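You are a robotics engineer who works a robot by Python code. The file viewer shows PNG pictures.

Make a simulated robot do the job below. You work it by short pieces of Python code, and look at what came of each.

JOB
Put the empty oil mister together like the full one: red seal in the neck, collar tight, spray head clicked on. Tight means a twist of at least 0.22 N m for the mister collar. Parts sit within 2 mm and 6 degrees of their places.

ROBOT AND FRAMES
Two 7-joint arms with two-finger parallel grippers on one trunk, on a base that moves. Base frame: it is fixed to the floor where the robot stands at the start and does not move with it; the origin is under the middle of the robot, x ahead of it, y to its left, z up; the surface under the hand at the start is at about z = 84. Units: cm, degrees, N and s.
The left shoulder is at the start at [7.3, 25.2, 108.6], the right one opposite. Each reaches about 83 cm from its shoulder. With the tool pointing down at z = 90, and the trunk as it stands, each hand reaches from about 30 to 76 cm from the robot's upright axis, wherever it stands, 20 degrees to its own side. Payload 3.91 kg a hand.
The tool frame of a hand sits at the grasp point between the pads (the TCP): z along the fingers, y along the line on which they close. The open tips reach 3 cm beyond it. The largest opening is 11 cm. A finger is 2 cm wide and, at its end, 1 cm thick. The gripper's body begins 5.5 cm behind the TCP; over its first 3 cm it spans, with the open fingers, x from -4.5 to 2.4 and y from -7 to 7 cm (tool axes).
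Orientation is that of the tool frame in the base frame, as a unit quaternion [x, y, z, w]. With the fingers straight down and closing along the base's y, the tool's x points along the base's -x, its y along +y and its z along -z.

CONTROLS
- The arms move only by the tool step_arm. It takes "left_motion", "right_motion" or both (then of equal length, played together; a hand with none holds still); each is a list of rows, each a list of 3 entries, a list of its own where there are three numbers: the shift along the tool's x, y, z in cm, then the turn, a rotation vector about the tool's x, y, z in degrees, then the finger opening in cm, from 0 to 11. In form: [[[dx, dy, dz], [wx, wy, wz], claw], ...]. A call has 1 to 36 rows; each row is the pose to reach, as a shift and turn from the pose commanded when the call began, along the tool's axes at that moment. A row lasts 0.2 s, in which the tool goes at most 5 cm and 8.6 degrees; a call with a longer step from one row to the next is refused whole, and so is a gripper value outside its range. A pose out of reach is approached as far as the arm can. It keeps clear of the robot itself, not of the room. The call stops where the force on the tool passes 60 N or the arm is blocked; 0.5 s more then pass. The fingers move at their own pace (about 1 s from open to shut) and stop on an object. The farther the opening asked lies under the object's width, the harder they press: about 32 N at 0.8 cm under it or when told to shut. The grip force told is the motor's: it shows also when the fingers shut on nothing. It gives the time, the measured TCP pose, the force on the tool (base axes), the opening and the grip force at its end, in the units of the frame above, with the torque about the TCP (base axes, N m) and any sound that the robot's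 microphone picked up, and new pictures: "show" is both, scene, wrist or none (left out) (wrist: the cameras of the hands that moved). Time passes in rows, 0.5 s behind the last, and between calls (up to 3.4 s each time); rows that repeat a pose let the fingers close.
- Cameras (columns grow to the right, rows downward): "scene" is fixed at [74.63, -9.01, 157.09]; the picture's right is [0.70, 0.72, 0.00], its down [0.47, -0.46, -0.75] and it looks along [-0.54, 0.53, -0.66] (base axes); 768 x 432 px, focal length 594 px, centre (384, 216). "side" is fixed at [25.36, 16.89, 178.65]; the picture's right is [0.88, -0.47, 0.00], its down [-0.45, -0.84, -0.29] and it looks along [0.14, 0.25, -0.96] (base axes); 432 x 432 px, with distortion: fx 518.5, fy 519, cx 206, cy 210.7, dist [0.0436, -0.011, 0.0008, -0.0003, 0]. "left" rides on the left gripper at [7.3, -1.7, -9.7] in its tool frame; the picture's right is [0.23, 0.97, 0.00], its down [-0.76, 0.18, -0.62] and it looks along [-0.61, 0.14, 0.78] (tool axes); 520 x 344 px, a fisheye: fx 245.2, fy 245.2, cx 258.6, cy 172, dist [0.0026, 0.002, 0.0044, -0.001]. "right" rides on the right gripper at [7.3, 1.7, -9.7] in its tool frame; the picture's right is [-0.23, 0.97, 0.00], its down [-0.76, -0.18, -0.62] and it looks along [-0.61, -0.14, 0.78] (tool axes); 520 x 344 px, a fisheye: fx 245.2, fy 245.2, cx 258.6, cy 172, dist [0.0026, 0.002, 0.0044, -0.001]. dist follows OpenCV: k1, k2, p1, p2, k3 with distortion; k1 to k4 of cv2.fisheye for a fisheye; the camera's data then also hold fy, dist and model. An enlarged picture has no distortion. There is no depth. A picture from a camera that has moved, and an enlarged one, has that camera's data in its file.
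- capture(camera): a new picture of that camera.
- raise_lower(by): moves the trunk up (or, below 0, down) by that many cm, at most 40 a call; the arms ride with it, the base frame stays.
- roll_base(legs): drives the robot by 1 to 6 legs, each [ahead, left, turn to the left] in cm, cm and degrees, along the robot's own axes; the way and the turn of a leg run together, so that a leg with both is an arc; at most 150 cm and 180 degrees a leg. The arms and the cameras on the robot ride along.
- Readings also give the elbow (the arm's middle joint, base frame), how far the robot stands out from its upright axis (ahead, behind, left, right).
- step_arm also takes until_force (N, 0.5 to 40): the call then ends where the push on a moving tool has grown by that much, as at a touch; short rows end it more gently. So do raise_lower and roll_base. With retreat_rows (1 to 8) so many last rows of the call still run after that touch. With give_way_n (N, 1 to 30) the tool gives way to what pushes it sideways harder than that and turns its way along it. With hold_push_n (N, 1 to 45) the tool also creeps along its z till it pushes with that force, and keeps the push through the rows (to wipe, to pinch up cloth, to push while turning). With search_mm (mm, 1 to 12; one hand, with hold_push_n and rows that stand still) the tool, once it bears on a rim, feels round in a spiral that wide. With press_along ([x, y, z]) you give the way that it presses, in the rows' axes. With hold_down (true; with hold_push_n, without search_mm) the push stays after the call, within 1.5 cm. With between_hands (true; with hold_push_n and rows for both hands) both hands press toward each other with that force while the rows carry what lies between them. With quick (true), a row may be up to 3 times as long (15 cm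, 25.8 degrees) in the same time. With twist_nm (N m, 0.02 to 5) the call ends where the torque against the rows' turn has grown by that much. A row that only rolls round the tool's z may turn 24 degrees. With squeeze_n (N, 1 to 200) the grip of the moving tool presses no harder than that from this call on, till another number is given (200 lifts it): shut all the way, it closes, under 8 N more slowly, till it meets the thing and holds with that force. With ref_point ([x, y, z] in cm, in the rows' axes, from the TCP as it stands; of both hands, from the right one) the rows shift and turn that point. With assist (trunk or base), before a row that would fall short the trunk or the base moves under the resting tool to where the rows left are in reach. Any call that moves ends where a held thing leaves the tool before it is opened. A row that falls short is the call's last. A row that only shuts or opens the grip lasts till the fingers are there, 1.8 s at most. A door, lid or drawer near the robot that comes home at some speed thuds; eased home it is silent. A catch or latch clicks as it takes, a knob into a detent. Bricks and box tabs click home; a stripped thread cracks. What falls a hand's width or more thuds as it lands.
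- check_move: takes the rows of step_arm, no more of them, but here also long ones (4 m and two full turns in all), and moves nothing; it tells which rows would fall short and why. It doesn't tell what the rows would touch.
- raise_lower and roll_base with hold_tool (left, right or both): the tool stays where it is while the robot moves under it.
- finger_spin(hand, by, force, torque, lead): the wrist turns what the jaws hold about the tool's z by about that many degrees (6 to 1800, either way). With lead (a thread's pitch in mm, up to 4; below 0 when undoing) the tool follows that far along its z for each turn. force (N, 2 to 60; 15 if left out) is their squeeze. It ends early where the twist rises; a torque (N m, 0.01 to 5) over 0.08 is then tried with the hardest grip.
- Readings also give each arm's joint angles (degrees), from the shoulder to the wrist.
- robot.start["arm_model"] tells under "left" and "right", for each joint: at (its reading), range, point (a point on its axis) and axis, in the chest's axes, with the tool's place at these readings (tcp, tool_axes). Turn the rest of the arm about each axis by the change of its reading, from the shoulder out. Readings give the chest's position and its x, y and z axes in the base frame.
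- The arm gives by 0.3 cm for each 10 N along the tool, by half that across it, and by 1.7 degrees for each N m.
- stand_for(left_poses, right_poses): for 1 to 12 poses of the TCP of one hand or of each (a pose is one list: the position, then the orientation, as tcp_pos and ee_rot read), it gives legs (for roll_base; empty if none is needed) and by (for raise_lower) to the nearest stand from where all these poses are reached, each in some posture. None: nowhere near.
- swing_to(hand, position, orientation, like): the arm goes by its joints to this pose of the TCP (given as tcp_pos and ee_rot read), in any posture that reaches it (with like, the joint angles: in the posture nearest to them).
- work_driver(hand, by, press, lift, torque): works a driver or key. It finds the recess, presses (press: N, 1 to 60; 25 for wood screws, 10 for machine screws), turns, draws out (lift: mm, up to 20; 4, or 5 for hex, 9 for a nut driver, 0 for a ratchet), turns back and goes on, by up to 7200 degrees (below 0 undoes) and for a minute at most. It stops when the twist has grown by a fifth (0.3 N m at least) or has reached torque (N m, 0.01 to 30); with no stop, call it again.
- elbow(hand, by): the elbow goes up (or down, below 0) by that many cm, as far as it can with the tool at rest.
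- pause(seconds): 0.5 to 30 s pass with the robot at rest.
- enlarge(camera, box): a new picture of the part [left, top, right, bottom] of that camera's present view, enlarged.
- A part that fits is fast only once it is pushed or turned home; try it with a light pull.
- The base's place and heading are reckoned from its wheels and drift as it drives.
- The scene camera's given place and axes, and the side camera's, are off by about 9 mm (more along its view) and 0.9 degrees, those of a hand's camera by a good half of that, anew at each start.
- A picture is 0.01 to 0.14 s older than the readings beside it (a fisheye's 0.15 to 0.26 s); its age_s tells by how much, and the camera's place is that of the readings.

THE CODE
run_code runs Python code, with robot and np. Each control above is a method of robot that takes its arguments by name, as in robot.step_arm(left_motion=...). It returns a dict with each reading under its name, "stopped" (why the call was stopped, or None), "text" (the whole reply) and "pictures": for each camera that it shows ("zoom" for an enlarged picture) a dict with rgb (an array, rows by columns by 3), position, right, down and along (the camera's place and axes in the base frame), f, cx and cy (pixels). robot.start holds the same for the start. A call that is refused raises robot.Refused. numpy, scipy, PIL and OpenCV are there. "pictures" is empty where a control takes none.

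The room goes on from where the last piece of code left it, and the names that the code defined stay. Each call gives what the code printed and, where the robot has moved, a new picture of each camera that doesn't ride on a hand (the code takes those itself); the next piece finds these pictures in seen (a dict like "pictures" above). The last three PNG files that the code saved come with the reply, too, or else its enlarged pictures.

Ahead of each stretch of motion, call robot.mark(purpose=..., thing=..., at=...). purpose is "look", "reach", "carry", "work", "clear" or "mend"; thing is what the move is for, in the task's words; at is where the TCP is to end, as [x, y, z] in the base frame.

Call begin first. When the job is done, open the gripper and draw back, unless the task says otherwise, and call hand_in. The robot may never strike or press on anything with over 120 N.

Request:
begin()

```text
The code runs in /workdir/runs/start0.
time: 0.0
left_tcp_pos: [28.63, 36.96, 120.63]
left_ee_rot: [-0.001, 1.0, 0.0, 0.001]
left_wrist_force: [0.3, 0.0, 0.4]
left_moment: [-0.02, -0.02, -0.02]
left_width: 10.97
left_grasp_force: 0.1
left_joint angles: [49.4, 126.7, 20.2, 115.2, 141.3, -105.5, 33.3]
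left_elbow: [3.31, 51.08, 129.4]
right_tcp_pos: [36.53, 2.27, 114.14]
right_ee_rot: [0.0, 1.0, 0.001, 0.0]
right_wrist_force: [-0.6, -0.1, -0.3]
right_moment: [-0.01, 0.02, 0.01]
right_width: 10.97
right_grasp_force: 0.1
right_joint angles: [136.7, 4.4, -62.6, 96.9, 111.1, -115.2, 101.2]
right_elbow: [39.28, -25.06, 118.92]
trunk travel left (down, up): [-35.0, 16.4]
robot x, y, heading: [-0.2, 0.11, -0.1]
stands out: [45.7, 30.6, 59.4, 32.2]
chest position: [5.67, 0.06, 109.51]
chest axes: [[0.8595, 0.0, -0.5112], [0.0, 1.0, 0.0], [0.5112, 0.0, 0.8595]]
at 0 s; pictures: scene, side
```

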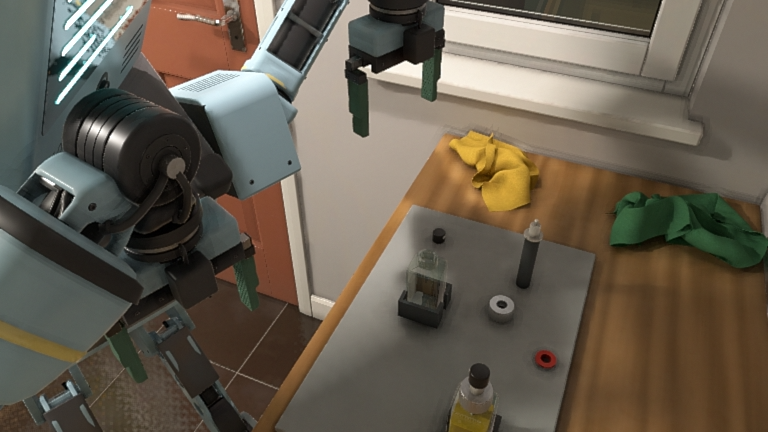

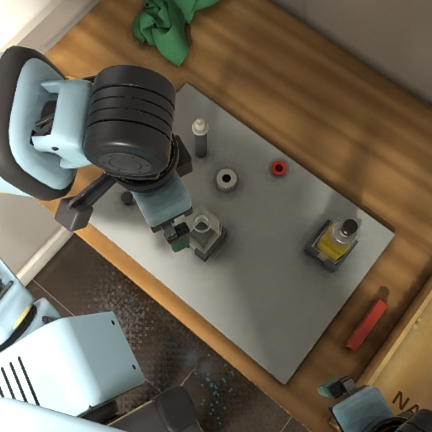

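```python
import json, os
from PIL import Image
print(robot.start.keys())
print({k:(v if k!='rgb' else v.shape) for k,v in robot.start['pictures']['scene'].items()})
print({k:(v if k!='rgb' else v.shape) for k,v in robot.start['pictures']['side'].items()})
print(robot.start['arm_model'])
r=robot.enlarge(camera='scene', box=[380,200,580,400])
print(r['text'])
Image.fromarray(r['pictures']['zoom']['rgb']).save('a.png')
print({k:(v if k!='rgb' else v.shape) for k,v in r['pictures']['zoom'].items()})
r=robot.enlarge(camera='scene', box=[420,340,530,432])
Image.fromarray(r['pictures']['zoom']['rgb']).save('b.png')
r=robot.enlarge(camera='side', box=[110,100,310,280])
Image.fromarray(r['pictures']['zoom']['rgb']).save('c.png')
```

```text
dict_keys(['stopped', 'text', 'time', 'left_tcp_pos', 'left_ee_rot', 'left_wrist_force', 'left_moment', 'left_width', 'left_grasp_force', 'left_joint angles', 'left_elbow', 'right_tcp_pos', 'right_ee_rot', 'right_wrist_force', 'right_moment', 'right_width', 'right_grasp_force', 'right_joint angles', 'right_elbow', 'trunk travel left (down, up)', 'robot x, y, heading', 'stands out', 'chest position', 'chest axes', 'pictures', 'arm_model'])
{'position': array([ 74.63,  -9.01, 157.09]), 'right': array([0.6975, 0.7166, 0.    ]), 'down': array([ 0.4713, -0.4588, -0.7533]), 'along': array([-0.5398,  0.5254, -0.6577]), 'f': 593.5, 'cx': 384.0, 'cy': 216.0, 'age_s': 0.107, 'rgb': (432, 768, 3)}
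{'position': array([ 25.36,  16.89, 178.65]), 'right': array([ 0.8807, -0.4736,  0.    ]), 'down': array([-0.4536, -0.8436, -0.2874]), 'along': array([ 0.1361,  0.2531, -0.9578]), 'f': 518.5, 'cx': 206.0, 'cy': 210.7, 'fy': 519.0, 'dist': array([ 0.0436, -0.011 ,  0.0008, -0.0003,  0.    ]), 'model': 'radial', 'age_s': 0.089, 'rgb': (432, 432, 3)}
{'left': {'at': [49.41, 126.74, 20.22, 115.23, 141.34, -105.46, 33.34], 'range': [[-66.0, 170.0], [-23.0, 147.0], [-147.0, 147.0], [2.0, 144.0], [-164.0, 164.0], [-115.0, 115.0], [-172.0, 172.0]], 'point': [[2.0, 18.2, 0.0], [2.0, 25.2, 0.0], [-2.53, 33.2, 3.89], [-11.92, 51.25, 15.63], [-7.17, 47.96, 24.14], [4.43, 36.92, 37.54], [7.25, 36.92, 32.82]], 'axis': [[0.0, -1.0, 0.0], [0.6507, 0.0, 0.7593], [0.4542, -0.8013, -0.3892], [0.7959, 0.5613, -0.2268], [-0.5557, 0.5286, -0.6417], [-0.4713, -0.8361, -0.2806], [-0.5119, 0.0003, 0.859]], 'slides': [False, False, False, False, False, False, False], 'tcp': [14.16, 36.92, 21.22], 'tool_axes': [[-0.859, -0.0013, -0.5119], [-0.001, 1.0, -0.0009], [0.5119, -0.0003, -0.859]]}, 'right': {'at': [136.71, 4.36, -62.56, 96.88, 111.13, -115.16, 101.21], 'range': [[-66.0, 170.0], [-23.0, 147.0], [-147.0, 147.0], [2.0, 144.0], [-164.0, 164.0], [-115.0, 115.0], [-172.0, 172.0]], 'point': [[2.0, -18.2, 0.0], [2.0, -25.2, 0.0], [8.83, -25.96, 7.25], [23.89, -25.07, 25.25], [22.19, -16.26, 30.25], [14.49, 2.29, 36.0], [17.3, 2.29, 31.28]], 'axis': [[0.0, -1.0, 0.0], [0.7279, 0.0, -0.6857], [0.6837, -0.076, 0.7258], [-0.67, -0.4594, 0.5831], [-0.3689, 0.8877, 0.2755], [0.8424, 0.1941, 0.5026], [0.5123, 0.0004, -0.8588]], 'slides': [False, False, False, False, False, False, False], 'tcp': [24.22, 2.3, 19.69], 'tool_axes': [[-0.8588, 0.0002, -0.5123], [0.0, 1.0, 0.0005], [0.5123, 0.0004, -0.8588]]}}
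2.16 times; it has an f, cx and cy of its own
{'position': array([ 74.63,  -9.01, 157.09]), 'right': array([0.6975, 0.7166, 0.    ]), 'down': array([ 0.4713, -0.4588, -0.7533]), 'along': array([-0.5398,  0.5254, -0.6577]), 'f': 1281.9, 'cx': 176.6, 'cy': 34.6, 'age_s': 0.107, 'rgb': (432, 768, 3)}
at 0 s; pictures: a.png, b.png, c.png
```

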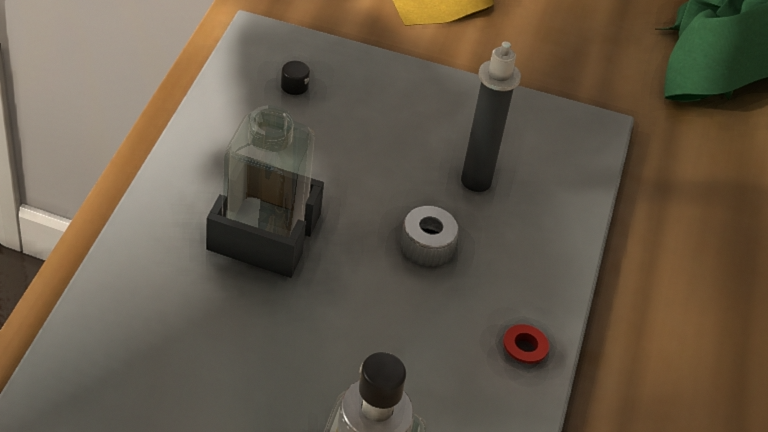

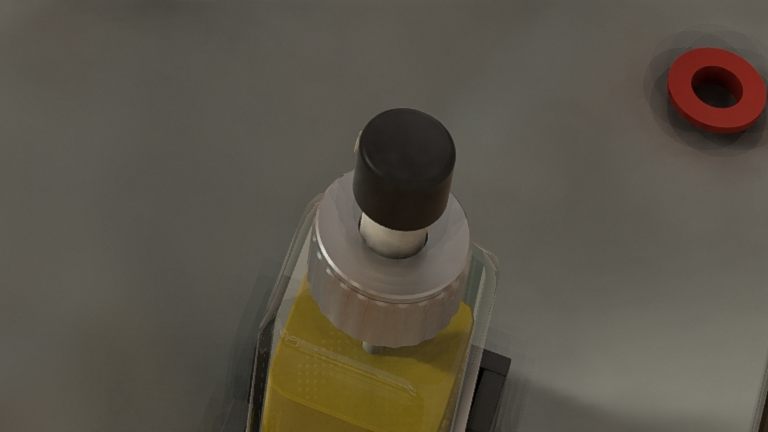

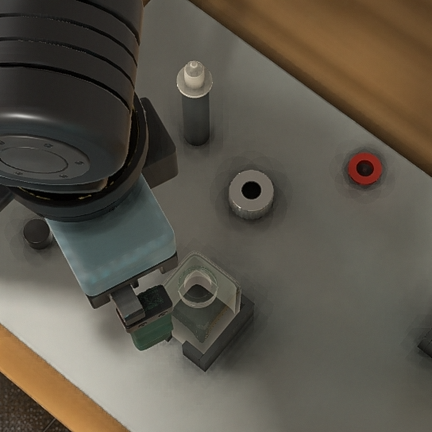

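```python
Z={}
def zoom(cam, box, name=None):
    r=robot.enlarge(camera=cam, box=box)
    p=r['pictures']['zoom']
    if name:
        Z[name]=p
        Image.fromarray(p['rgb']).save(name+'.png')
    print(name, r['text'], p['f'],p['cx'],p['cy'],p['rgb'].shape)
    return p
zoom('scene',[465,215,593,295],'s_pump')
zoom('scene',[365,225,493,330],'s_bottle')
zoom('scene',[460,290,588,375],'s_collar');
```

```text
s_pump 5.40 times; it has an f, cx and cy of its own 3204.7 -399.0 5.4 (432, 768, 3)
s_bottle 4.11 times; it has an f, cx and cy of its own 2441.6 198.9 -37.0 (432, 768, 3)
s_collar 5.08 times; it has an f, cx and cy of its own 3016.1 -327.5 -376.1 (432, 768, 3)
at 0 s; pictures: s_pump.png, s_bottle.png, s_collar.png
```

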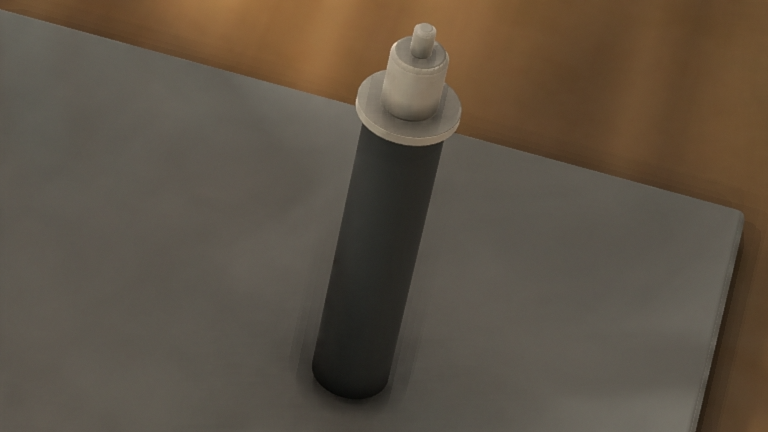

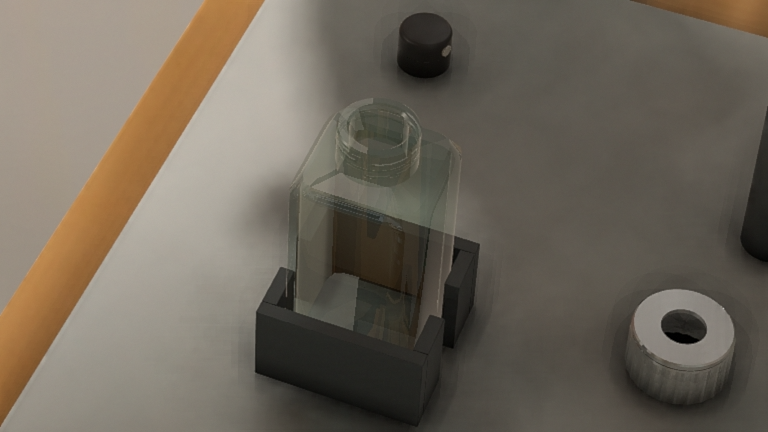

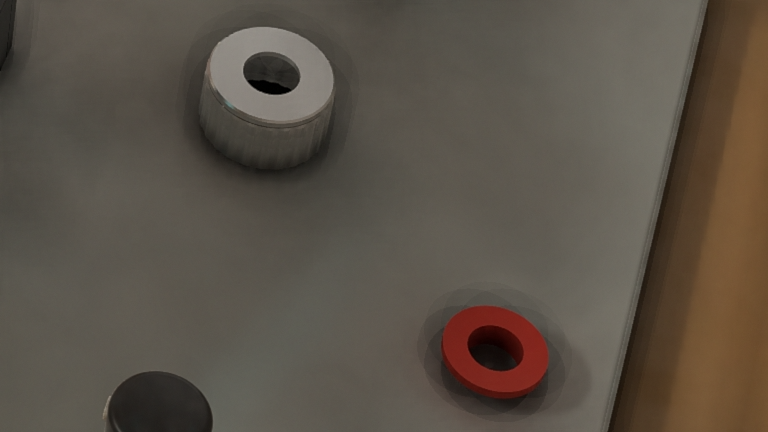

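```python
zoom('side',[170,110,250,200],'d_pump')
zoom('side',[165,195,245,275],'d_bottle')
zoom('side',[295,200,375,280],'d_full');
```

```text
d_pump 4.81 times; it has an f, cx and cy of its own 2494.6 196.6 483.3 (432, 432, 3)
d_bottle 5.40 times; it has an f, cx and cy of its own 2802.0 221.3 85.1 (432, 432, 3)
d_full 5.42 times; it has an f, cx and cy of its own 2807.8 -480.3 57.7 (432, 432, 3)
at 0 s; pictures: d_pump.png, d_bottle.png, d_full.png
```

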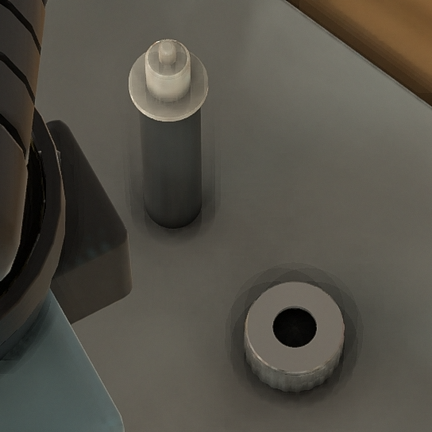

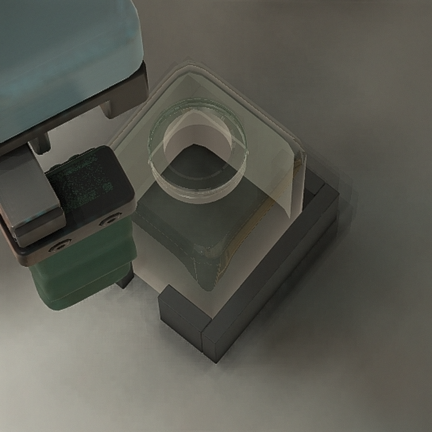

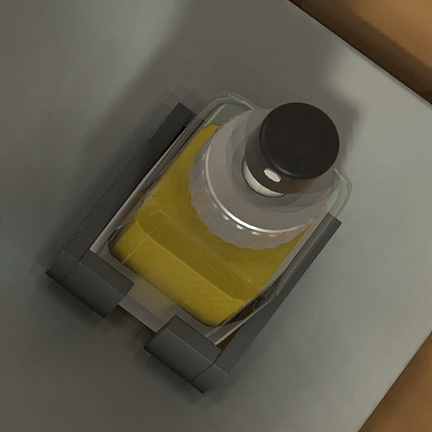

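```python
r=robot.capture(camera='left'); pl=r['pictures']['left']; Image.fromarray(pl['rgb']).resize((1040,688),Image.LANCZOS).save('l.png')
print({k:(v if k!='rgb' else v.shape) for k,v in pl.items()})
r=robot.capture(camera='right'); pr=r['pictures']['right']; Image.fromarray(pr['rgb']).resize((1040,688),Image.LANCZOS).save('r.png')
print({k:(v if k!='rgb' else v.shape) for k,v in pr.items()})
zoom('side',[245,135,315,205],'d_seal');
```

```text
{'position': array([ 21.45,  35.27, 130.21]), 'right': array([-0.2286,  0.9736, -0.001 ]), 'down': array([0.7611, 0.1794, 0.6234]), 'along': array([ 0.607 ,  0.1417, -0.7819]), 'f': 245.2, 'cx': 258.6, 'cy': 172.0, 'fy': 245.2, 'dist': array([ 0.0026,  0.002 ,  0.0044, -0.001 ]), 'model': 'fisheye', 'age_s': 0.249, 'rgb': (344, 520, 3)}
{'position': array([ 28.99,   3.97, 123.84]), 'right': array([0.2277, 0.9737, 0.0017]), 'down': array([ 0.7604, -0.1789,  0.6243]), 'along': array([ 0.6082, -0.1409, -0.7812]), 'f': 245.2, 'cx': 258.6, 'cy': 172.0, 'fy': 245.2, 'dist': array([ 0.0026,  0.002 ,  0.0044, -0.001 ]), 'model': 'fisheye', 'age_s': 0.225, 'rgb': (344, 520, 3)}
d_seal 6.19 times; it has an f, cx and cy of its own 3207.0 -241.2 467.2 (432, 432, 3)
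at 0 s; pictures: l.png, r.png, d_seal.png
```

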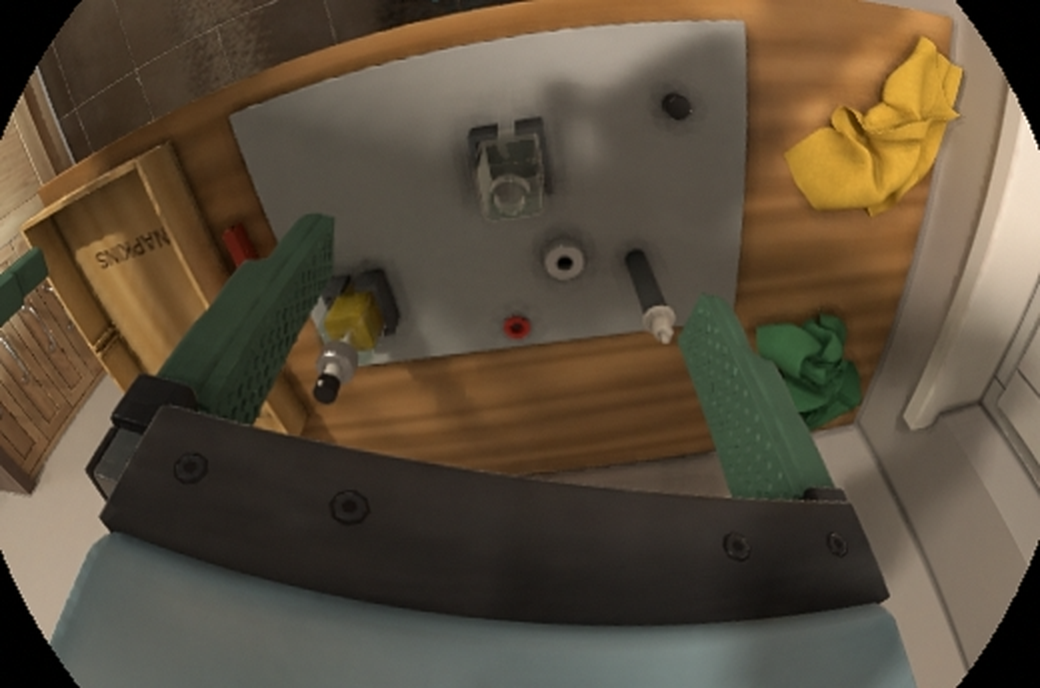

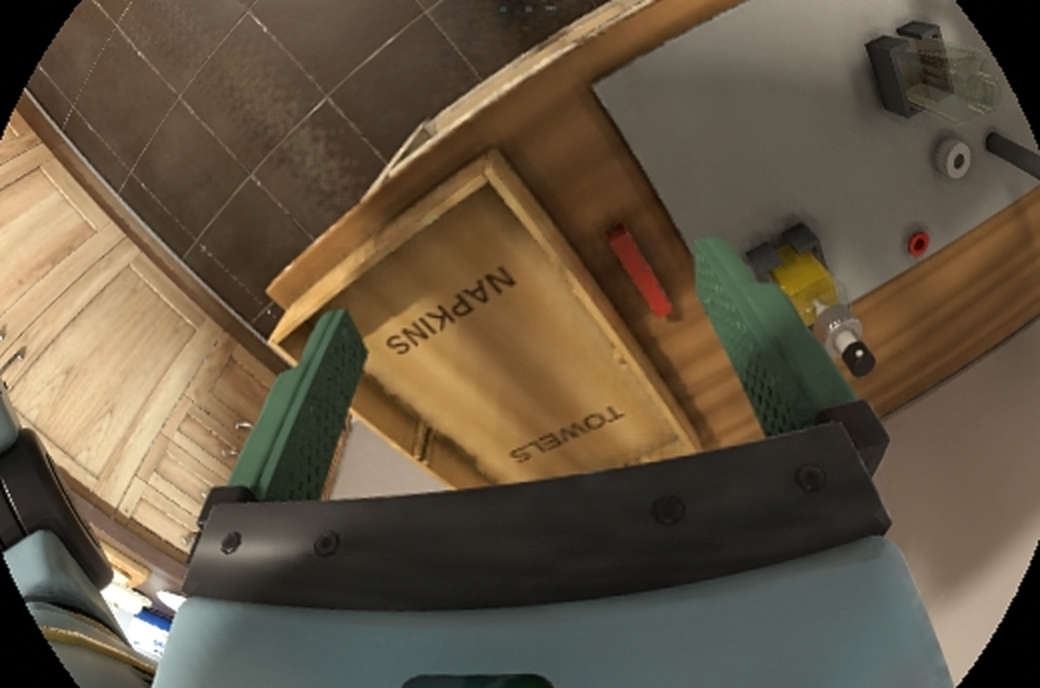

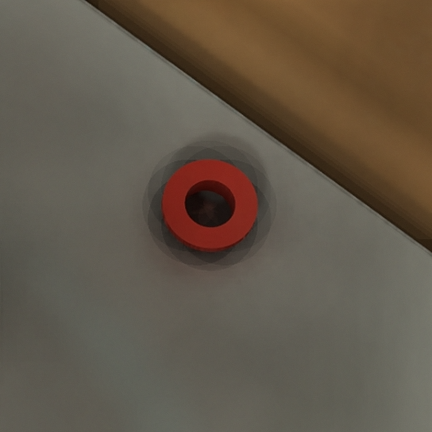

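```python
zoom('left',[225,50,315,150],'l_bottle')
zoom('left',[240,110,350,185],'l_parts')
zoom('right',[390,95,490,195],'r_full');
```

```text
l_bottle 4.57 times; it has an f, cx and cy of its own 1121.7 200.6 620.6 (520, 520, 3)
l_parts 4.44 times; it has an f, cx and cy of its own 1088.4 84.5 377.1 (520, 520, 3)
r_full 2.52 times; it has an f, cx and cy of its own 617.6 -367.6 365.5 (520, 520, 3)
at 0 s; pictures: l_bottle.png, l_parts.png, r_full.png
```

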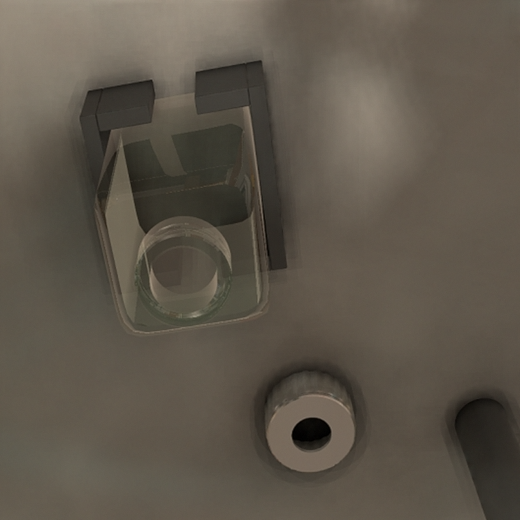

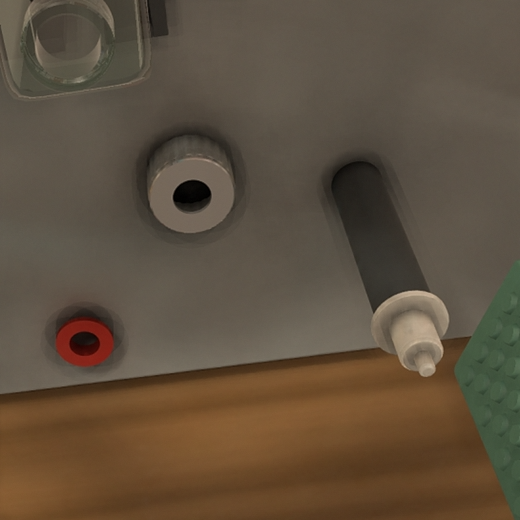

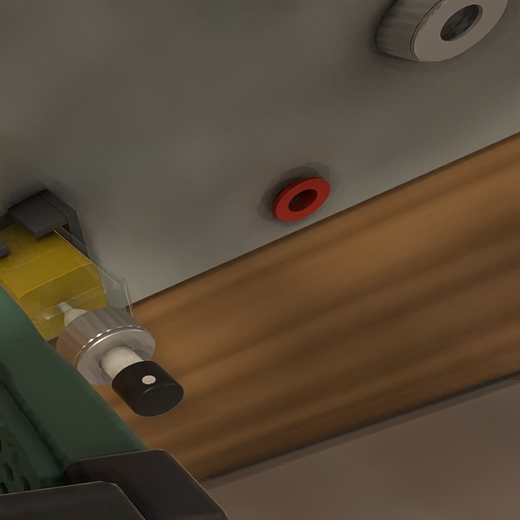

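```python
import cv2
from scipy.spatial.transform import Rotation as Rot
from scipy.optimize import least_squares
np.set_printoptions(precision=3,suppress=True)
def ray(p,u,v):
    fy=p.get('fy',p['f'])
    x=(u-p['cx'])/p['f']; y=(v-p['cy'])/fy
    if p.get('model')=='fisheye':
        xy=cv2.fisheye.undistortPoints(np.array([[[u,v]]],float),np.array([[p['f'],0,p['cx']],[0,fy,p['cy']],[0,0,1]]),np.array(p['dist']))[0,0]; x,y=xy
    elif p.get('model')=='radial':
        xy=cv2.undistortPoints(np.array([[[u,v]]],float),np.array([[p['f'],0,p['cx']],[0,fy,p['cy']],[0,0,1]]),np.array(p['dist']))[0,0]; x,y=xy
    d=x*np.array(p['right'])+y*np.array(p['down'])+np.array(p['along'])
    return np.array(p['position'],float), d/np.linalg.norm(d)
def proj(p,X):
    X=np.atleast_2d(np.array(X,float))-p['position']
    c=np.stack([X@p['right'],X@p['down'],X@p['along']],1)
    fy=p.get('fy',p['f'])
    K=np.array([[p['f'],0,p['cx']],[0,fy,p['cy']],[0,0,1]])
    if p.get('model')=='fisheye':
        return cv2.fisheye.projectPoints(c[None],np.zeros(3),np.zeros(3),K,np.array(p['dist']))[0][0]
    if p.get('model')=='radial':
        return cv2.projectPoints(c,np.zeros(3),np.zeros(3),K,np.array(p['dist']))[0][:,0]
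    return np.stack([p['f']*c[:,0]/c[:,2]+p['cx'],fy*c[:,1]/c[:,2]+p['cy']],1)
def tri(obs):
    A=np.zeros((3,3));b=np.zeros(3);rs=[]
    for p,u,v in obs:
        if isinstance(p,str): p=Z[p]
        o,d=ray(p,u,v); M=np.eye(3)-np.outer(d,d); A+=M; b+=M@o; rs.append((o,d))
    X=np.linalg.solve(A,b)
    return X,[round(float(np.linalg.norm(np.cross(X-o,d))),2) for o,d in rs]
def onz(p,u,v,z):
    if isinstance(p,str): p=Z[p]
    o,d=ray(p,u,v); return o+d*(z-o[2])/d[2]
print('seal',tri([('s_collar',495.5,349),('d_seal',210,203.5),('l_parts',85,342),('r_full',302,199)]))
print('collar',tri([('s_collar',272,73),('d_pump',294.5,327),('l_parts',192,196),('r_full',461,22)]))
print('stem',tri([('s_pump',425,30),('d_pump',167,47),('l_parts',428,370)]))
print('neck',tri([('s_bottle',379,128),('d_bottle',198,145),('l_bottle',184,275)]))
print('full head',tri([('d_full',300,140),('r_full',158,398)]))
for n in Z: print(n, Z[n]['position'],Z[n]['along'])
```

```text
seal (array([54.68 , 42.703, 85.606]), [0.29, 0.44, 0.72, 0.46])
collar (array([44.583, 45.316, 86.902]), [0.27, 0.42, 0.69, 0.46])
stem (array([43.186, 53.178, 98.42 ]), [0.18, 0.47, 0.36])
neck (array([35.228, 37.8  , 95.828]), [0.41, 0.52, 0.47])
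full head (array([ 54.856,  24.717, 100.957]), [0.07, 0.07])
s_pump [ 74.63  -9.01 157.09] [-0.54   0.525 -0.658]
s_bottle [ 74.63  -9.01 157.09] [-0.54   0.525 -0.658]
s_collar [ 74.63  -9.01 157.09] [-0.54   0.525 -0.658]
d_pump [ 25.36  16.89 178.65] [ 0.136  0.253 -0.958]
d_bottle [ 25.36  16.89 178.65] [ 0.136  0.253 -0.958]
d_full [ 25.36  16.89 178.65] [ 0.136  0.253 -0.958]
d_seal [ 25.36  16.89 178.65] [ 0.136  0.253 -0.958]
l_bottle [ 21.45  35.27 130.21] [ 0.607  0.142 -0.782]
l_parts [ 21.45  35.27 130.21] [ 0.607  0.142 -0.782]
r_full [ 28.99   3.97 123.84] [ 0.608 -0.141 -0.781]
at 0 s; pictures: none, as the robot has not moved
```

```python
zoom('left',[130,90,190,150],'l_f1')
zoom('left',[325,135,385,195],'l_f2')
zoom('scene',[325,45,465,145],'s_lf');
```

```text
l_f1 6.72 times; it has an f, cx and cy of its own 1648.8 994.8 653.3 (520, 520, 3)
l_f2 7.23 times; it has an f, cx and cy of its own 1773.0 -492.2 316.2 (520, 520, 3)
s_lf 4.32 times; it has an f, cx and cy of its own 2563.7 336.5 738.7 (432, 768, 3)
at 0 s; pictures: l_f1.png, l_f2.png, s_lf.png
```

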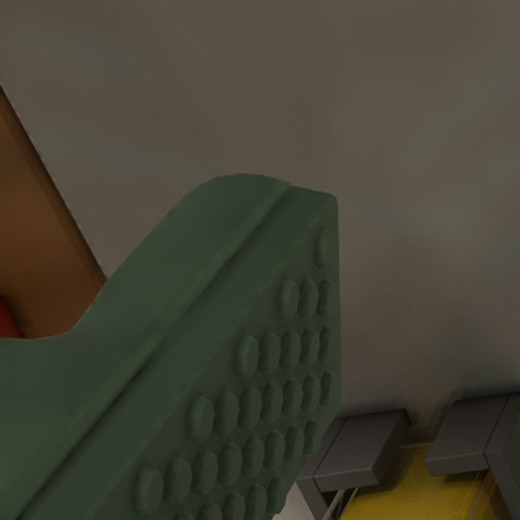

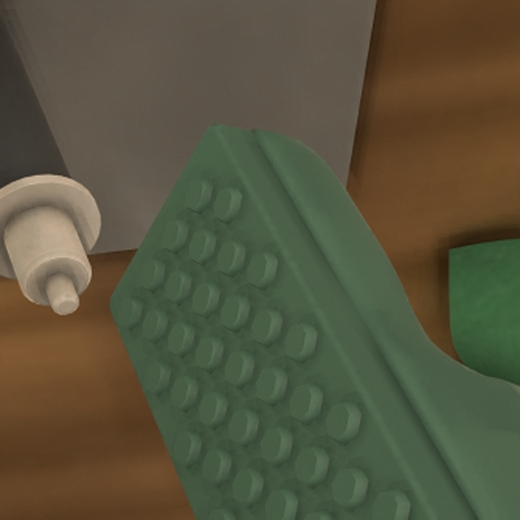

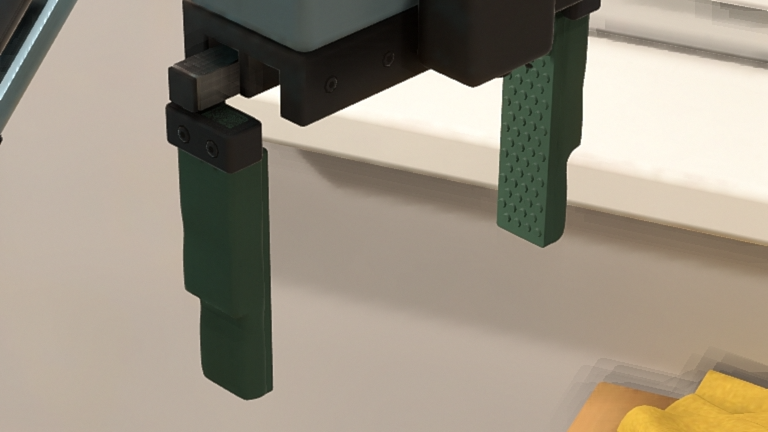

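```python
S=robot.start
def T(r,h='left'):
    return np.array(r[h+'_tcp_pos'],float), Rot.from_quat(r[h+'_ee_rot'])
p0,R0=T(S)
w=S['left_width']/2
for sy in (-1,1):
    for sx in (1,-1):
        X=p0+R0.apply([sx*1,sy*w,3])
        print(sy,sx,X,proj(Z['l_f1' if sy<0 else 'l_f2'],X),proj(Z['s_lf'],X), proj(Z['d_bottle'],X))
for n,ob in dict(a=[('l_f1',339,198)],b=[('l_f1',341,405),('s_lf',273,389)],c=[('l_f2',212,124),('s_lf',498,227)],d=[('l_f2',109,304),('s_lf',544,248)]).items():
    if len(ob)>1:
        X,e=tri(ob); print(n,R0.inv().apply(X-p0),e)
# camera in tool frame
p=Z['l_f1']
print(R0.inv().apply(p['position']-p0),[R0.inv().apply(p[k]) for k in ('right','down','along')])
```

```text
-1 1 [ 27.647  31.473 117.628] [[350.903 172.564]] [[203.679 350.536]] [[  1.786 273.463]]
-1 -1 [ 29.647  31.477 117.632] [[353.189 389.583]] [[251.79  378.294]] [[ 81.336 231.922]]
1 1 [ 27.625  42.443 117.628] [[185.867  90.732]] [[470.156 214.144]] [[-212.906 -131.688]]
1 -1 [ 29.625  42.447 117.632] [[ 83.1   279.026]] [[518.396 237.921]] [[-135.842 -169.803]]
b [-1.481 -5.466  3.193] [0.25, 0.25]
c [0.477 6.179 3.521] [0.02, 0.02]
d [-1.493  6.097  3.404] [0.02, 0.02]
[ 7.164 -1.676 -9.594] [array([0.227, 0.974, 0.001]), array([-0.763,  0.178, -0.622]), array([-0.606,  0.14 ,  0.783])]
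at 0 s; pictures: none, as the robot has not moved
```

```python
r=robot.capture(camera='left'); print(r.keys(), r['text'], r['pictures']['left']['position'])
p=Z['r_full']; p1,R1=T(S,'right')
print(R1.inv().apply(p['position']-p1),[R1.inv().apply(p[k]) for k in ('right','down','along')])
print(S['left_tcp_pos'],S['left_ee_rot'])
zoom('scene',[400,195,500,260],'s_head')
zoom('left',[310,0,390,80],'l_head')
zoom('side',[95,165,165,235],'d_head');
```

```text
dict_keys(['stopped', 'text', 'taken', 'pictures']) taken [ 21.45  35.27 130.21]
[ 7.54   1.719 -9.697] [array([-0.228,  0.974,  0.   ]), array([-0.76 , -0.178, -0.625]), array([-0.608, -0.142,  0.781])]
[28.63, 36.96, 120.63] [-0.001, 1.0, 0.0, 0.001]
s_head 6.65 times; it has an f, cx and cy of its own 3944.2 -54.6 139.6 (432, 768, 3)
l_head 3.80 times; it has an f, cx and cy of its own 930.7 -184.9 892.1 (520, 520, 3)
d_head 6.19 times; it has an f, cx and cy of its own 3207.0 685.0 281.9 (432, 432, 3)
at 0 s; pictures: s_head.png, l_head.png, d_head.png
```

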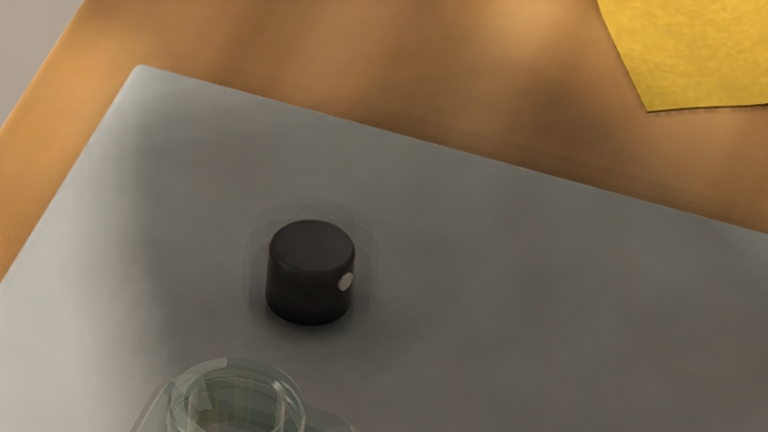

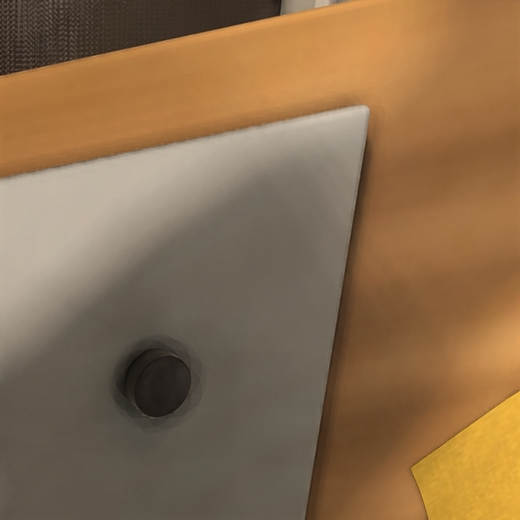

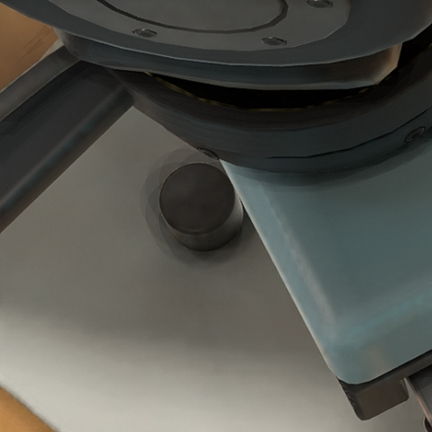

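```python
from scipy import ndimage as ndi
from PIL import ImageDraw
def circ(C,r,n=72,a0=0,a1=360,N=None):
    t=np.radians(np.linspace(a0,a1,n,endpoint=(a1-a0)<360))
    P=np.stack([np.cos(t),np.sin(t),0*t],1)*r
    if N is not None:
        N=np.array(N,float);N/=np.linalg.norm(N)
        ax=np.cross([0,0,1],N); s=np.linalg.norm(ax)
        if s>1e-9: P=Rot.from_rotvec(ax/s*np.arctan2(s,N[2])).apply(P)
    return P+np.array(C)
def fitcirc(p,u,v,z,r,win=5,a0=0,a1=360,fix_r=False,iters=3,sig=1.0):
    """fit a level circle at height z; returns centre pixel, radius, centre"""
    if isinstance(p,str): p=Z[p]
    im=ndi.gaussian_filter(p['rgb'].astype(float),(sig,sig,0))
    C=onz(p,u,v,z)
    for it in range(iters):
        P=proj(p,circ(C,r,90,a0,a1)); P2=proj(p,circ(C,r*1.01,90,a0,a1))
        tg=np.gradient(P,axis=0); n=np.stack([tg[:,1],-tg[:,0]],1); n/=np.linalg.norm(n,axis=1)[:,None]
        n*=np.sign(((P2-P)*n).sum(1))[:,None]
        w=win if it==0 else max(2.0,win/2)
        s=np.arange(-w-.5,w+.51,0.25)
        Q=P[:,None]+s[None,:,None]*n[:,None]
        V=np.stack([ndi.map_coordinates(im[...,c],[Q[...,1]-0.5,Q[...,0]-0.5],order=1,mode='nearest') for c in range(3)],-1)
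        g=np.linalg.norm(V[:,4:]-V[:,:-4],axis=-1); k=g.argmax(1); st=g.max(1)
        E=P+n*s[2:-2][k][:,None]
        wt=np.clip(st/np.median(st),0,1)
        def res(x):
            rr=r if fix_r else x[2]
            Pn=proj(p,circ([x[0],x[1],z],rr,90,a0,a1)); return ((Pn-E)*n).sum(1)*wt
        o=least_squares(res,[C[0],C[1],r],loss='soft_l1',f_scale=0.5)
        C=np.array([o.x[0],o.x[1],z]); 
        if not fix_r: r=o.x[2]
    uv=proj(p,C)[0]
    return uv,r,C,float(np.median(np.abs(o.fun)))
def overlay(p,curves,name,scale=1,box=None):
    if isinstance(p,str): p=Z[p]
    im=Image.fromarray(p['rgb']); im=im.resize((im.width*scale,im.height*scale),Image.BICUBIC); d=ImageDraw.Draw(im)
    for c in curves:
        for u,v in proj(p,c)*scale: d.ellipse([u-.7,v-.7,u+.7,v+.7],fill=(0,255,255))
    if box: im=im.crop([b*scale for b in box])
    if name: im.save(name+'.png')
    return im
OB=[] # (point, picture, u, v, sigma_px)
def addc(pt,pic,u,v,z,r,**k):
    uv,rr,C,e=fitcirc(pic,u,v,z,r,**k); print(pt,pic,uv,round(rr,3),C,round(e,2)); OB.append((pt,pic,uv[0],uv[1],0.7)); return C,rr
for pic,u,v in [('s_collar',495.5,349),('d_seal',210,203.5),('l_parts',85,342),('r_full',302,199)]: addc('seal',pic,u,v,85.6,1.45,win=3)
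for pic,u,v in [('s_collar',272,73),('d_pump',294.5,327),('l_parts',192,196),('r_full',461,22),('l_bottle',311,434),('s_bottle',684,326)]: addc('collar',pic,u,v,86.9,0.84,win=3)
print(tri([('s_head',312,246),('l_head',162,386),('d_head',197,197)]))
print(tri([('s_head',139,64),('l_head',369,106)]))
```

```text
seal s_collar [495.518 348.407] 1.462 [54.492 43.051 85.6  ] 0.23
seal d_seal [209.982 203.808] 1.479 [54.971 42.366 85.6  ] 0.2
seal l_parts [ 84.657 343.799] 1.474 [53.96  42.866 85.6  ] 0.21
seal r_full [302.676 200.544] 1.483 [55.353 42.923 85.6  ] 0.24
collar s_collar [271.707  73.107] 0.85 [44.452 45.639 86.9  ] 0.19
collar d_pump [294.721 327.361] 0.837 [44.798 44.929 86.9  ] 0.24
collar l_parts [192.076 196.673] 0.845 [43.869 45.455 86.9  ] 0.25
collar r_full [461.3    23.059] 0.86 [45.151 45.512 86.9  ] 0.18
collar l_bottle [311.464 434.713] 0.843 [43.872 45.456 86.9  ] 0.25
collar s_bottle [683.99  326.545] 0.847 [44.449 45.643 86.9  ] 0.18
(array([26.279, 51.145, 86.216]), [0.37, 0.6, 0.62])
(array([15.448, 56.011, 83.241]), [0.33, 0.33])
at 0 s; pictures: none, as the robot has not moved
```

```python
CAM={}   # picture name -> camera name
POSE={}  # picture name -> (left tcp pos, Rot, width)
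for n in Z:
    CAM[n]={'s':'scene','d':'side','l':'left','r':'right'}[n[0]]; POSE[n]=(p0,R0,S['left_width'])
for pic,u,v in [('s_head',312,246),('l_head',162,386),('d_head',197,197)]: OB.append(('head',pic,u,v,1.5))
for pic,u,v in [('s_pump',425,30),('d_pump',167,47),('l_parts',428,370)]: OB.append(('stem',pic,u,v,1.5))
for pic,u,v in [('s_bottle',379,128),('d_bottle',198,145),('l_bottle',184,275)]: OB.append(('neck',pic,u,v,2.5))
for pic,u,v in [('d_full',300,140),('r_full',158,398)]: OB.append(('fullhead',pic,u,v,2))
for pic,u,v in [('s_head',139,64),('l_head',369,106)]: OB.append(('matc',pic,u,v,2))
for pic,u,v in [('s_head',647,111),('l_head',410,467)]: OB.append(('cloth',pic,u,v,1.5))
FO=[(1,-1,'l_f1',339,198),(-1,-1,'l_f1',341,405),(1,1,'l_f2',212,124),(-1,1,'l_f2',109,304),(-1,-1,'s_lf',273,389),(1,1,'s_lf',498,227),(-1,1,'s_lf',544,248)]
cams=['scene','side','left','right']
CORR={c:np.zeros(6) for c in cams}
def corr(p,c):
    M=np.stack([p['right'],p['down'],p['along']],1)
    q=dict(p); q['position']=p['position']+M@c[:3]
    M2=M@Rot.from_rotvec(np.radians(c[3:])).as_matrix()
    q['right'],q['down'],q['along']=M2.T
    return q
def C_(n): return corr(Z[n],CORR[CAM[n]])
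PT={}
def BA(verbose=True):
    global FP
    names=sorted({o[0] for o in OB})
    X0=[PT[n] if n in PT else tri([(C_(o[1]),o[2],o[3]) for o in OB if o[0]==n])[0] for n in names]
    x0=np.concatenate([np.concatenate([CORR[c] for c in cams]),[1,0.05,3],np.concatenate(X0)])
    def res(x):
        cc={c:x[6*i:6*i+6] for i,c in enumerate(cams)}; fp=x[24:27]; X=dict(zip(names,x[27:].reshape(-1,3)))
        pc={n:corr(Z[n],cc[CAM[n]]) for n in {o[1] for o in OB}|{o[2] for o in FO}}
        out=[]
        for n,pic,u,v,s in OB: out+=list((proj(pc[pic],X[n])[0]-[u,v])/s)
        for sx,sy,pic,u,v in FO:
            p,R,w=POSE[pic]; out+=list((proj(pc[pic],p+R.apply([sx*fp[0],sy*(w/2+fp[1]),fp[2]]))[0]-[u,v])/(4 if CAM[pic]=='left' else 2.5))
        for c in cams:
            k=1 if c in('scene','side') else 0.6
            out+=list(cc[c][:3]/(np.array([.5,.5,.8])*k))+list(cc[c][3:]/(0.55*k))
        out+=list((fp-[1,0.05,3])/[.1,.1,.1])
        return np.array(out)
    o=least_squares(res,x0,loss='soft_l1',f_scale=2)
    for i,c in enumerate(cams): CORR[c]=o.x[6*i:6*i+6]
    FP=o.x[24:27]
    cov=np.linalg.inv(o.jac.T@o.jac); sd=np.sqrt(np.diag(cov))
    for i,n in enumerate(names):
        PT[n]=o.x[27+3*i:30+3*i]
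        if verbose: print(n,PT[n],sd[27+3*i:30+3*i])
    if verbose: print(CORR,FP); print(np.round(o.fun,1))
BA()
```

```text
cloth [26.493 64.484 83.939] [0.169 0.359 0.455]
collar [43.752 45.218 87.214] [0.165 0.166 0.317]
fullhead [ 54.069  25.128 100.643] [0.241 0.168 0.338]
head [25.767 50.77  86.942] [0.138 0.2   0.355]
matc [15.728 54.667 84.934] [0.216 0.289 0.466]
neck [34.613 37.679 96.282] [0.12  0.111 0.248]
seal [53.826 42.685 85.877] [0.22  0.177 0.341]
stem [42.457 52.873 98.899] [0.134 0.176 0.231]
{'scene': array([-0.161, -0.001, -0.368,  0.224, -0.426, -0.11 ]), 'side': array([-0.297,  0.081,  0.302, -0.018, -0.436, -0.026]), 'left': array([-0.038, -0.293,  0.197, -0.321, -0.107, -0.116]), 'right': array([-0.099, -0.39 , -0.472,  0.486,  0.13 , -0.433])} [0.952 0.076 2.965]
[ 0.1  0.  -0.1  0.1 -0.1  0.2 -0.  -0.2 -0.1 -0.   0.2 -0.5 -0.1 -0.1
  0.  -0.1 -0.1 -0.2 -0.1  0.1  0.   0.   0.3  0.5 -0.2  0.5  0.1 -0.2
  0.4  0.1  0.2 -0.3 -0.4  0.4 -0.6  0.1  0.1  0.8 -0.2 -0.  -0.2  0.3
  0.1 -0.  -0.  -0.1  0.1 -0.1 -0.1 -0.1 -0.2 -0.1  0.2  0.1 -0.1  0.
  0.2 -0.3  0.6  0.2 -0.1 -0.5 -0.3  0.1 -0.3 -0.  -0.5  0.4 -0.8 -0.2
 -0.6  0.2  0.4 -0.  -0.8 -0.  -0.1 -1.   0.4 -1.  -0.3 -0.4 -0.3 -1.3
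 -1.   1.5  0.4 -1.3 -0.5  0.3 -0.4]
at 0 s; pictures: none, as the robot has not moved
```

```python
from scipy.interpolate import CubicSpline, PchipInterpolator
Rdown=Rot.from_quat([0,1,0,0])
def Ryaw(a): return Rot.from_euler('z',a,degrees=True)*Rdown
def yaw_of(R):
    y=R.apply([0,1,0]); return np.degrees(np.arctan2(-y[0],y[1]))
class St: pass
st=St(); st.r=S; st.p,st.R=T(S); st.w=11.0; st.yaw=0.0   # commanded pose (tracked)
def rows_to(poses):
    out=[]
    for p,R,w in poses:
        out.append([[float(v) for v in st.R.inv().apply(p-st.p)],[float(v) for v in (st.R.inv()*R).as_rotvec(degrees=True)],float(w)])
    return out
def path(wps,yaw=None,w=None,vmax=3.0,wmax=7.0,n=None,wspan=(0,1),yspan=(0,1),ease=True):
    P=np.array([st.p]+[np.array(x,float) for x in wps])
    d=np.r_[0,np.cumsum(np.maximum(np.linalg.norm(np.diff(P,axis=0),axis=1),1e-4))]; L=d[-1]
    f=PchipInterpolator(d/L,P)
    yaw=st.yaw if yaw is None else yaw; w=st.w if w is None else w
    k=1.5 if ease else 1
    if n is None: n=int(max(1,np.ceil(k*L/vmax),np.ceil(k*abs(yaw-st.yaw)/wmax/(yspan[1]-yspan[0]))))
    t=np.arange(1,n+1)/n; s=t*t*(3-2*t) if ease else t
    dR=(Ryaw(st.yaw).inv()*st.R).as_rotvec()
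    out=[]
    for si in s:
        a=np.clip((si-wspan[0])/(wspan[1]-wspan[0]),0,1); b=np.clip((si-yspan[0])/(yspan[1]-yspan[0]),0,1)
        out.append((f(si),Ryaw(st.yaw+(yaw-st.yaw)*b)*Rot.from_rotvec(dR*(1-si)),st.w+(w-st.w)*a))
    return out,yaw
def show(r):
    p,R=T(r); z=R.apply([0,0,1])
    print('t',r['time'],'tcp',p,'yaw %.2f'%yaw_of(R),'z',z,'F',r['left_wrist_force'],'M',r['left_moment'],'w',r['left_width'],'g',r['left_grasp_force'],'stopped',r['stopped'])
    print('  joints',r['left_joint angles'],'elbow',r['left_elbow'],'base',r.get('robot x, y, heading'),'chest',r.get('chest position'))
def run(poses,yaw=None,**k):
    r=robot.step_arm(left_motion=rows_to(poses),**k)
    st.r=r; st.w=poses[-1][2]
    if r['stopped'] or any(x in k for x in('hold_push_n','give_way_n')):
        st.p,st.R=T(r); y=yaw_of(st.R); ref=st.yaw if yaw is None else yaw; st.yaw=ref+((y-ref+180)%360-180)
    else:
        st.p,st.R=poses[-1][0],poses[-1][1]
        if yaw is not None: st.yaw=yaw
    show(r); return r
def go(wps,yaw=None,w=None,kw={},**k):
    poses,y=path(wps,yaw,w,**k); return run(poses,y,**kw)
def chk(lst):
    r=robot.check_move(left_motion=rows_to([(np.array(p,float),Ryaw(y),5) for p,y in lst])); print(r['text'])
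chk([([53.8,42.7,95],0),([53.8,42.7,88.3],0),([53.8,42.7,100],0),([34.6,37.7,103],-45),([34.6,37.7,99],-45),([42.5,52.9,104],-45),([42.5,52.9,99.5],-45),([42.5,52.9,113],-45),([34.6,37.7,113],-45),([34.6,37.7,100],-45)])
```

```text
every row is in reach
at 0 s; pictures: scene, side
```

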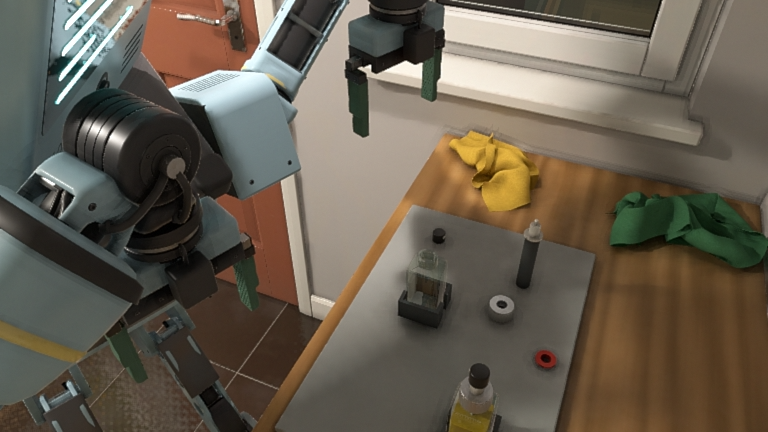

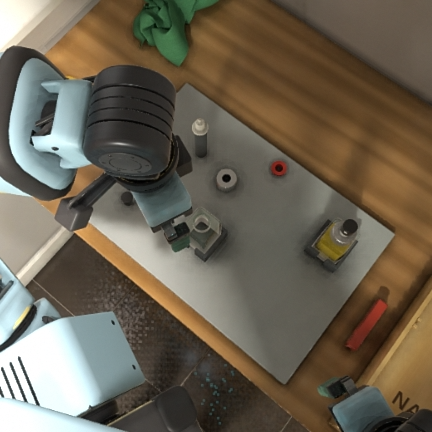

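```python
def snap(cam,box,name):
    r=robot.enlarge(camera=cam, box=[int(round(b)) for b in box]); p=r['pictures']['zoom']
    Z[name]=p; CAM[name]=cam; POSE[name]=(*T(st.r),st.r['left_width']); Image.fromarray(p['rgb']).save(name+'.png'); return p
snap('right',[447,110,471,134],'r_seal')
snap('right',[395,140,445,195],'r_full2')
snap('right',[450,10,510,70],'r_bottle');
```

```text
at 0 s; pictures: r_seal.png, r_full2.png, r_bottle.png
```

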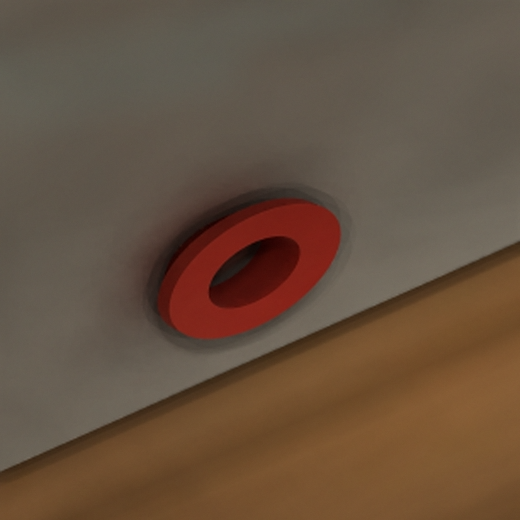

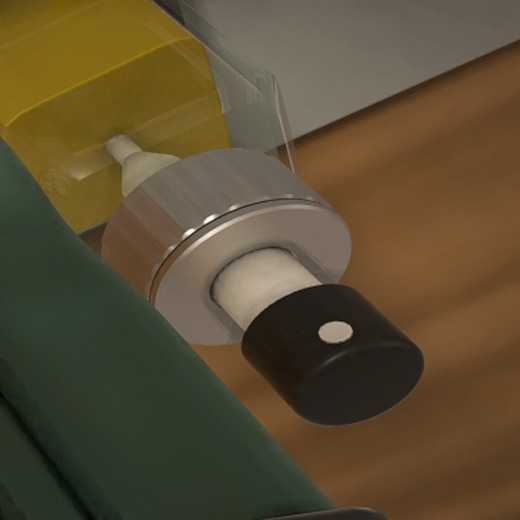

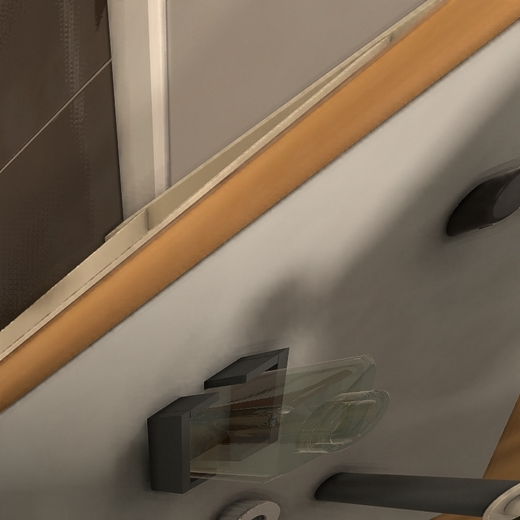

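```python
def on_axis(pic,u,v,xy,r=0):
    """height where the ray meets the vertical cylinder of radius r about xy (near side; r<0 far side)"""
    o,d=ray(C_(pic),u,v); a=d[:2]@d[:2]; q=o[:2]-np.array(xy[:2]); b=q@d[:2]; c=q@q-r*r
    disc=b*b-a*c; t=(-b-np.sign(r)*np.sqrt(max(disc,0)))/a
    return o+t*d
s=PT['seal']
ims=[overlay(C_('r_seal'),[circ(s,1.47),circ(s,.77),circ(s-[0,0,.3],1.47),circ(s-[0,0,1.0],.77),circ(s-[0,0,1.0],1.05)],'o1',2)]
f=PT['fullhead']
overlay(C_('r_full2'),[circ(f,1.1),circ(f-[0,0,1.8],1.15),circ(f-[0,0,3.3],1.9),circ(f-[0,0,3.3],.84),circ(f-[0,0,5.4],1.97)],'o2',2)
m=PT['stem']
overlay(C_('s_pump'),[circ(m,.3),circ(m-[0,0,.9],.75),circ(m-[0,0,2.7],.75),circ(m-[0,0,2.7],1.45),circ(m-[0,0,2.9],1.45),circ([m[0],m[1],84.9],1.15)],'o3',2);
```

```text
at 0 s; pictures: o1.png, o2.png, o3.png
```

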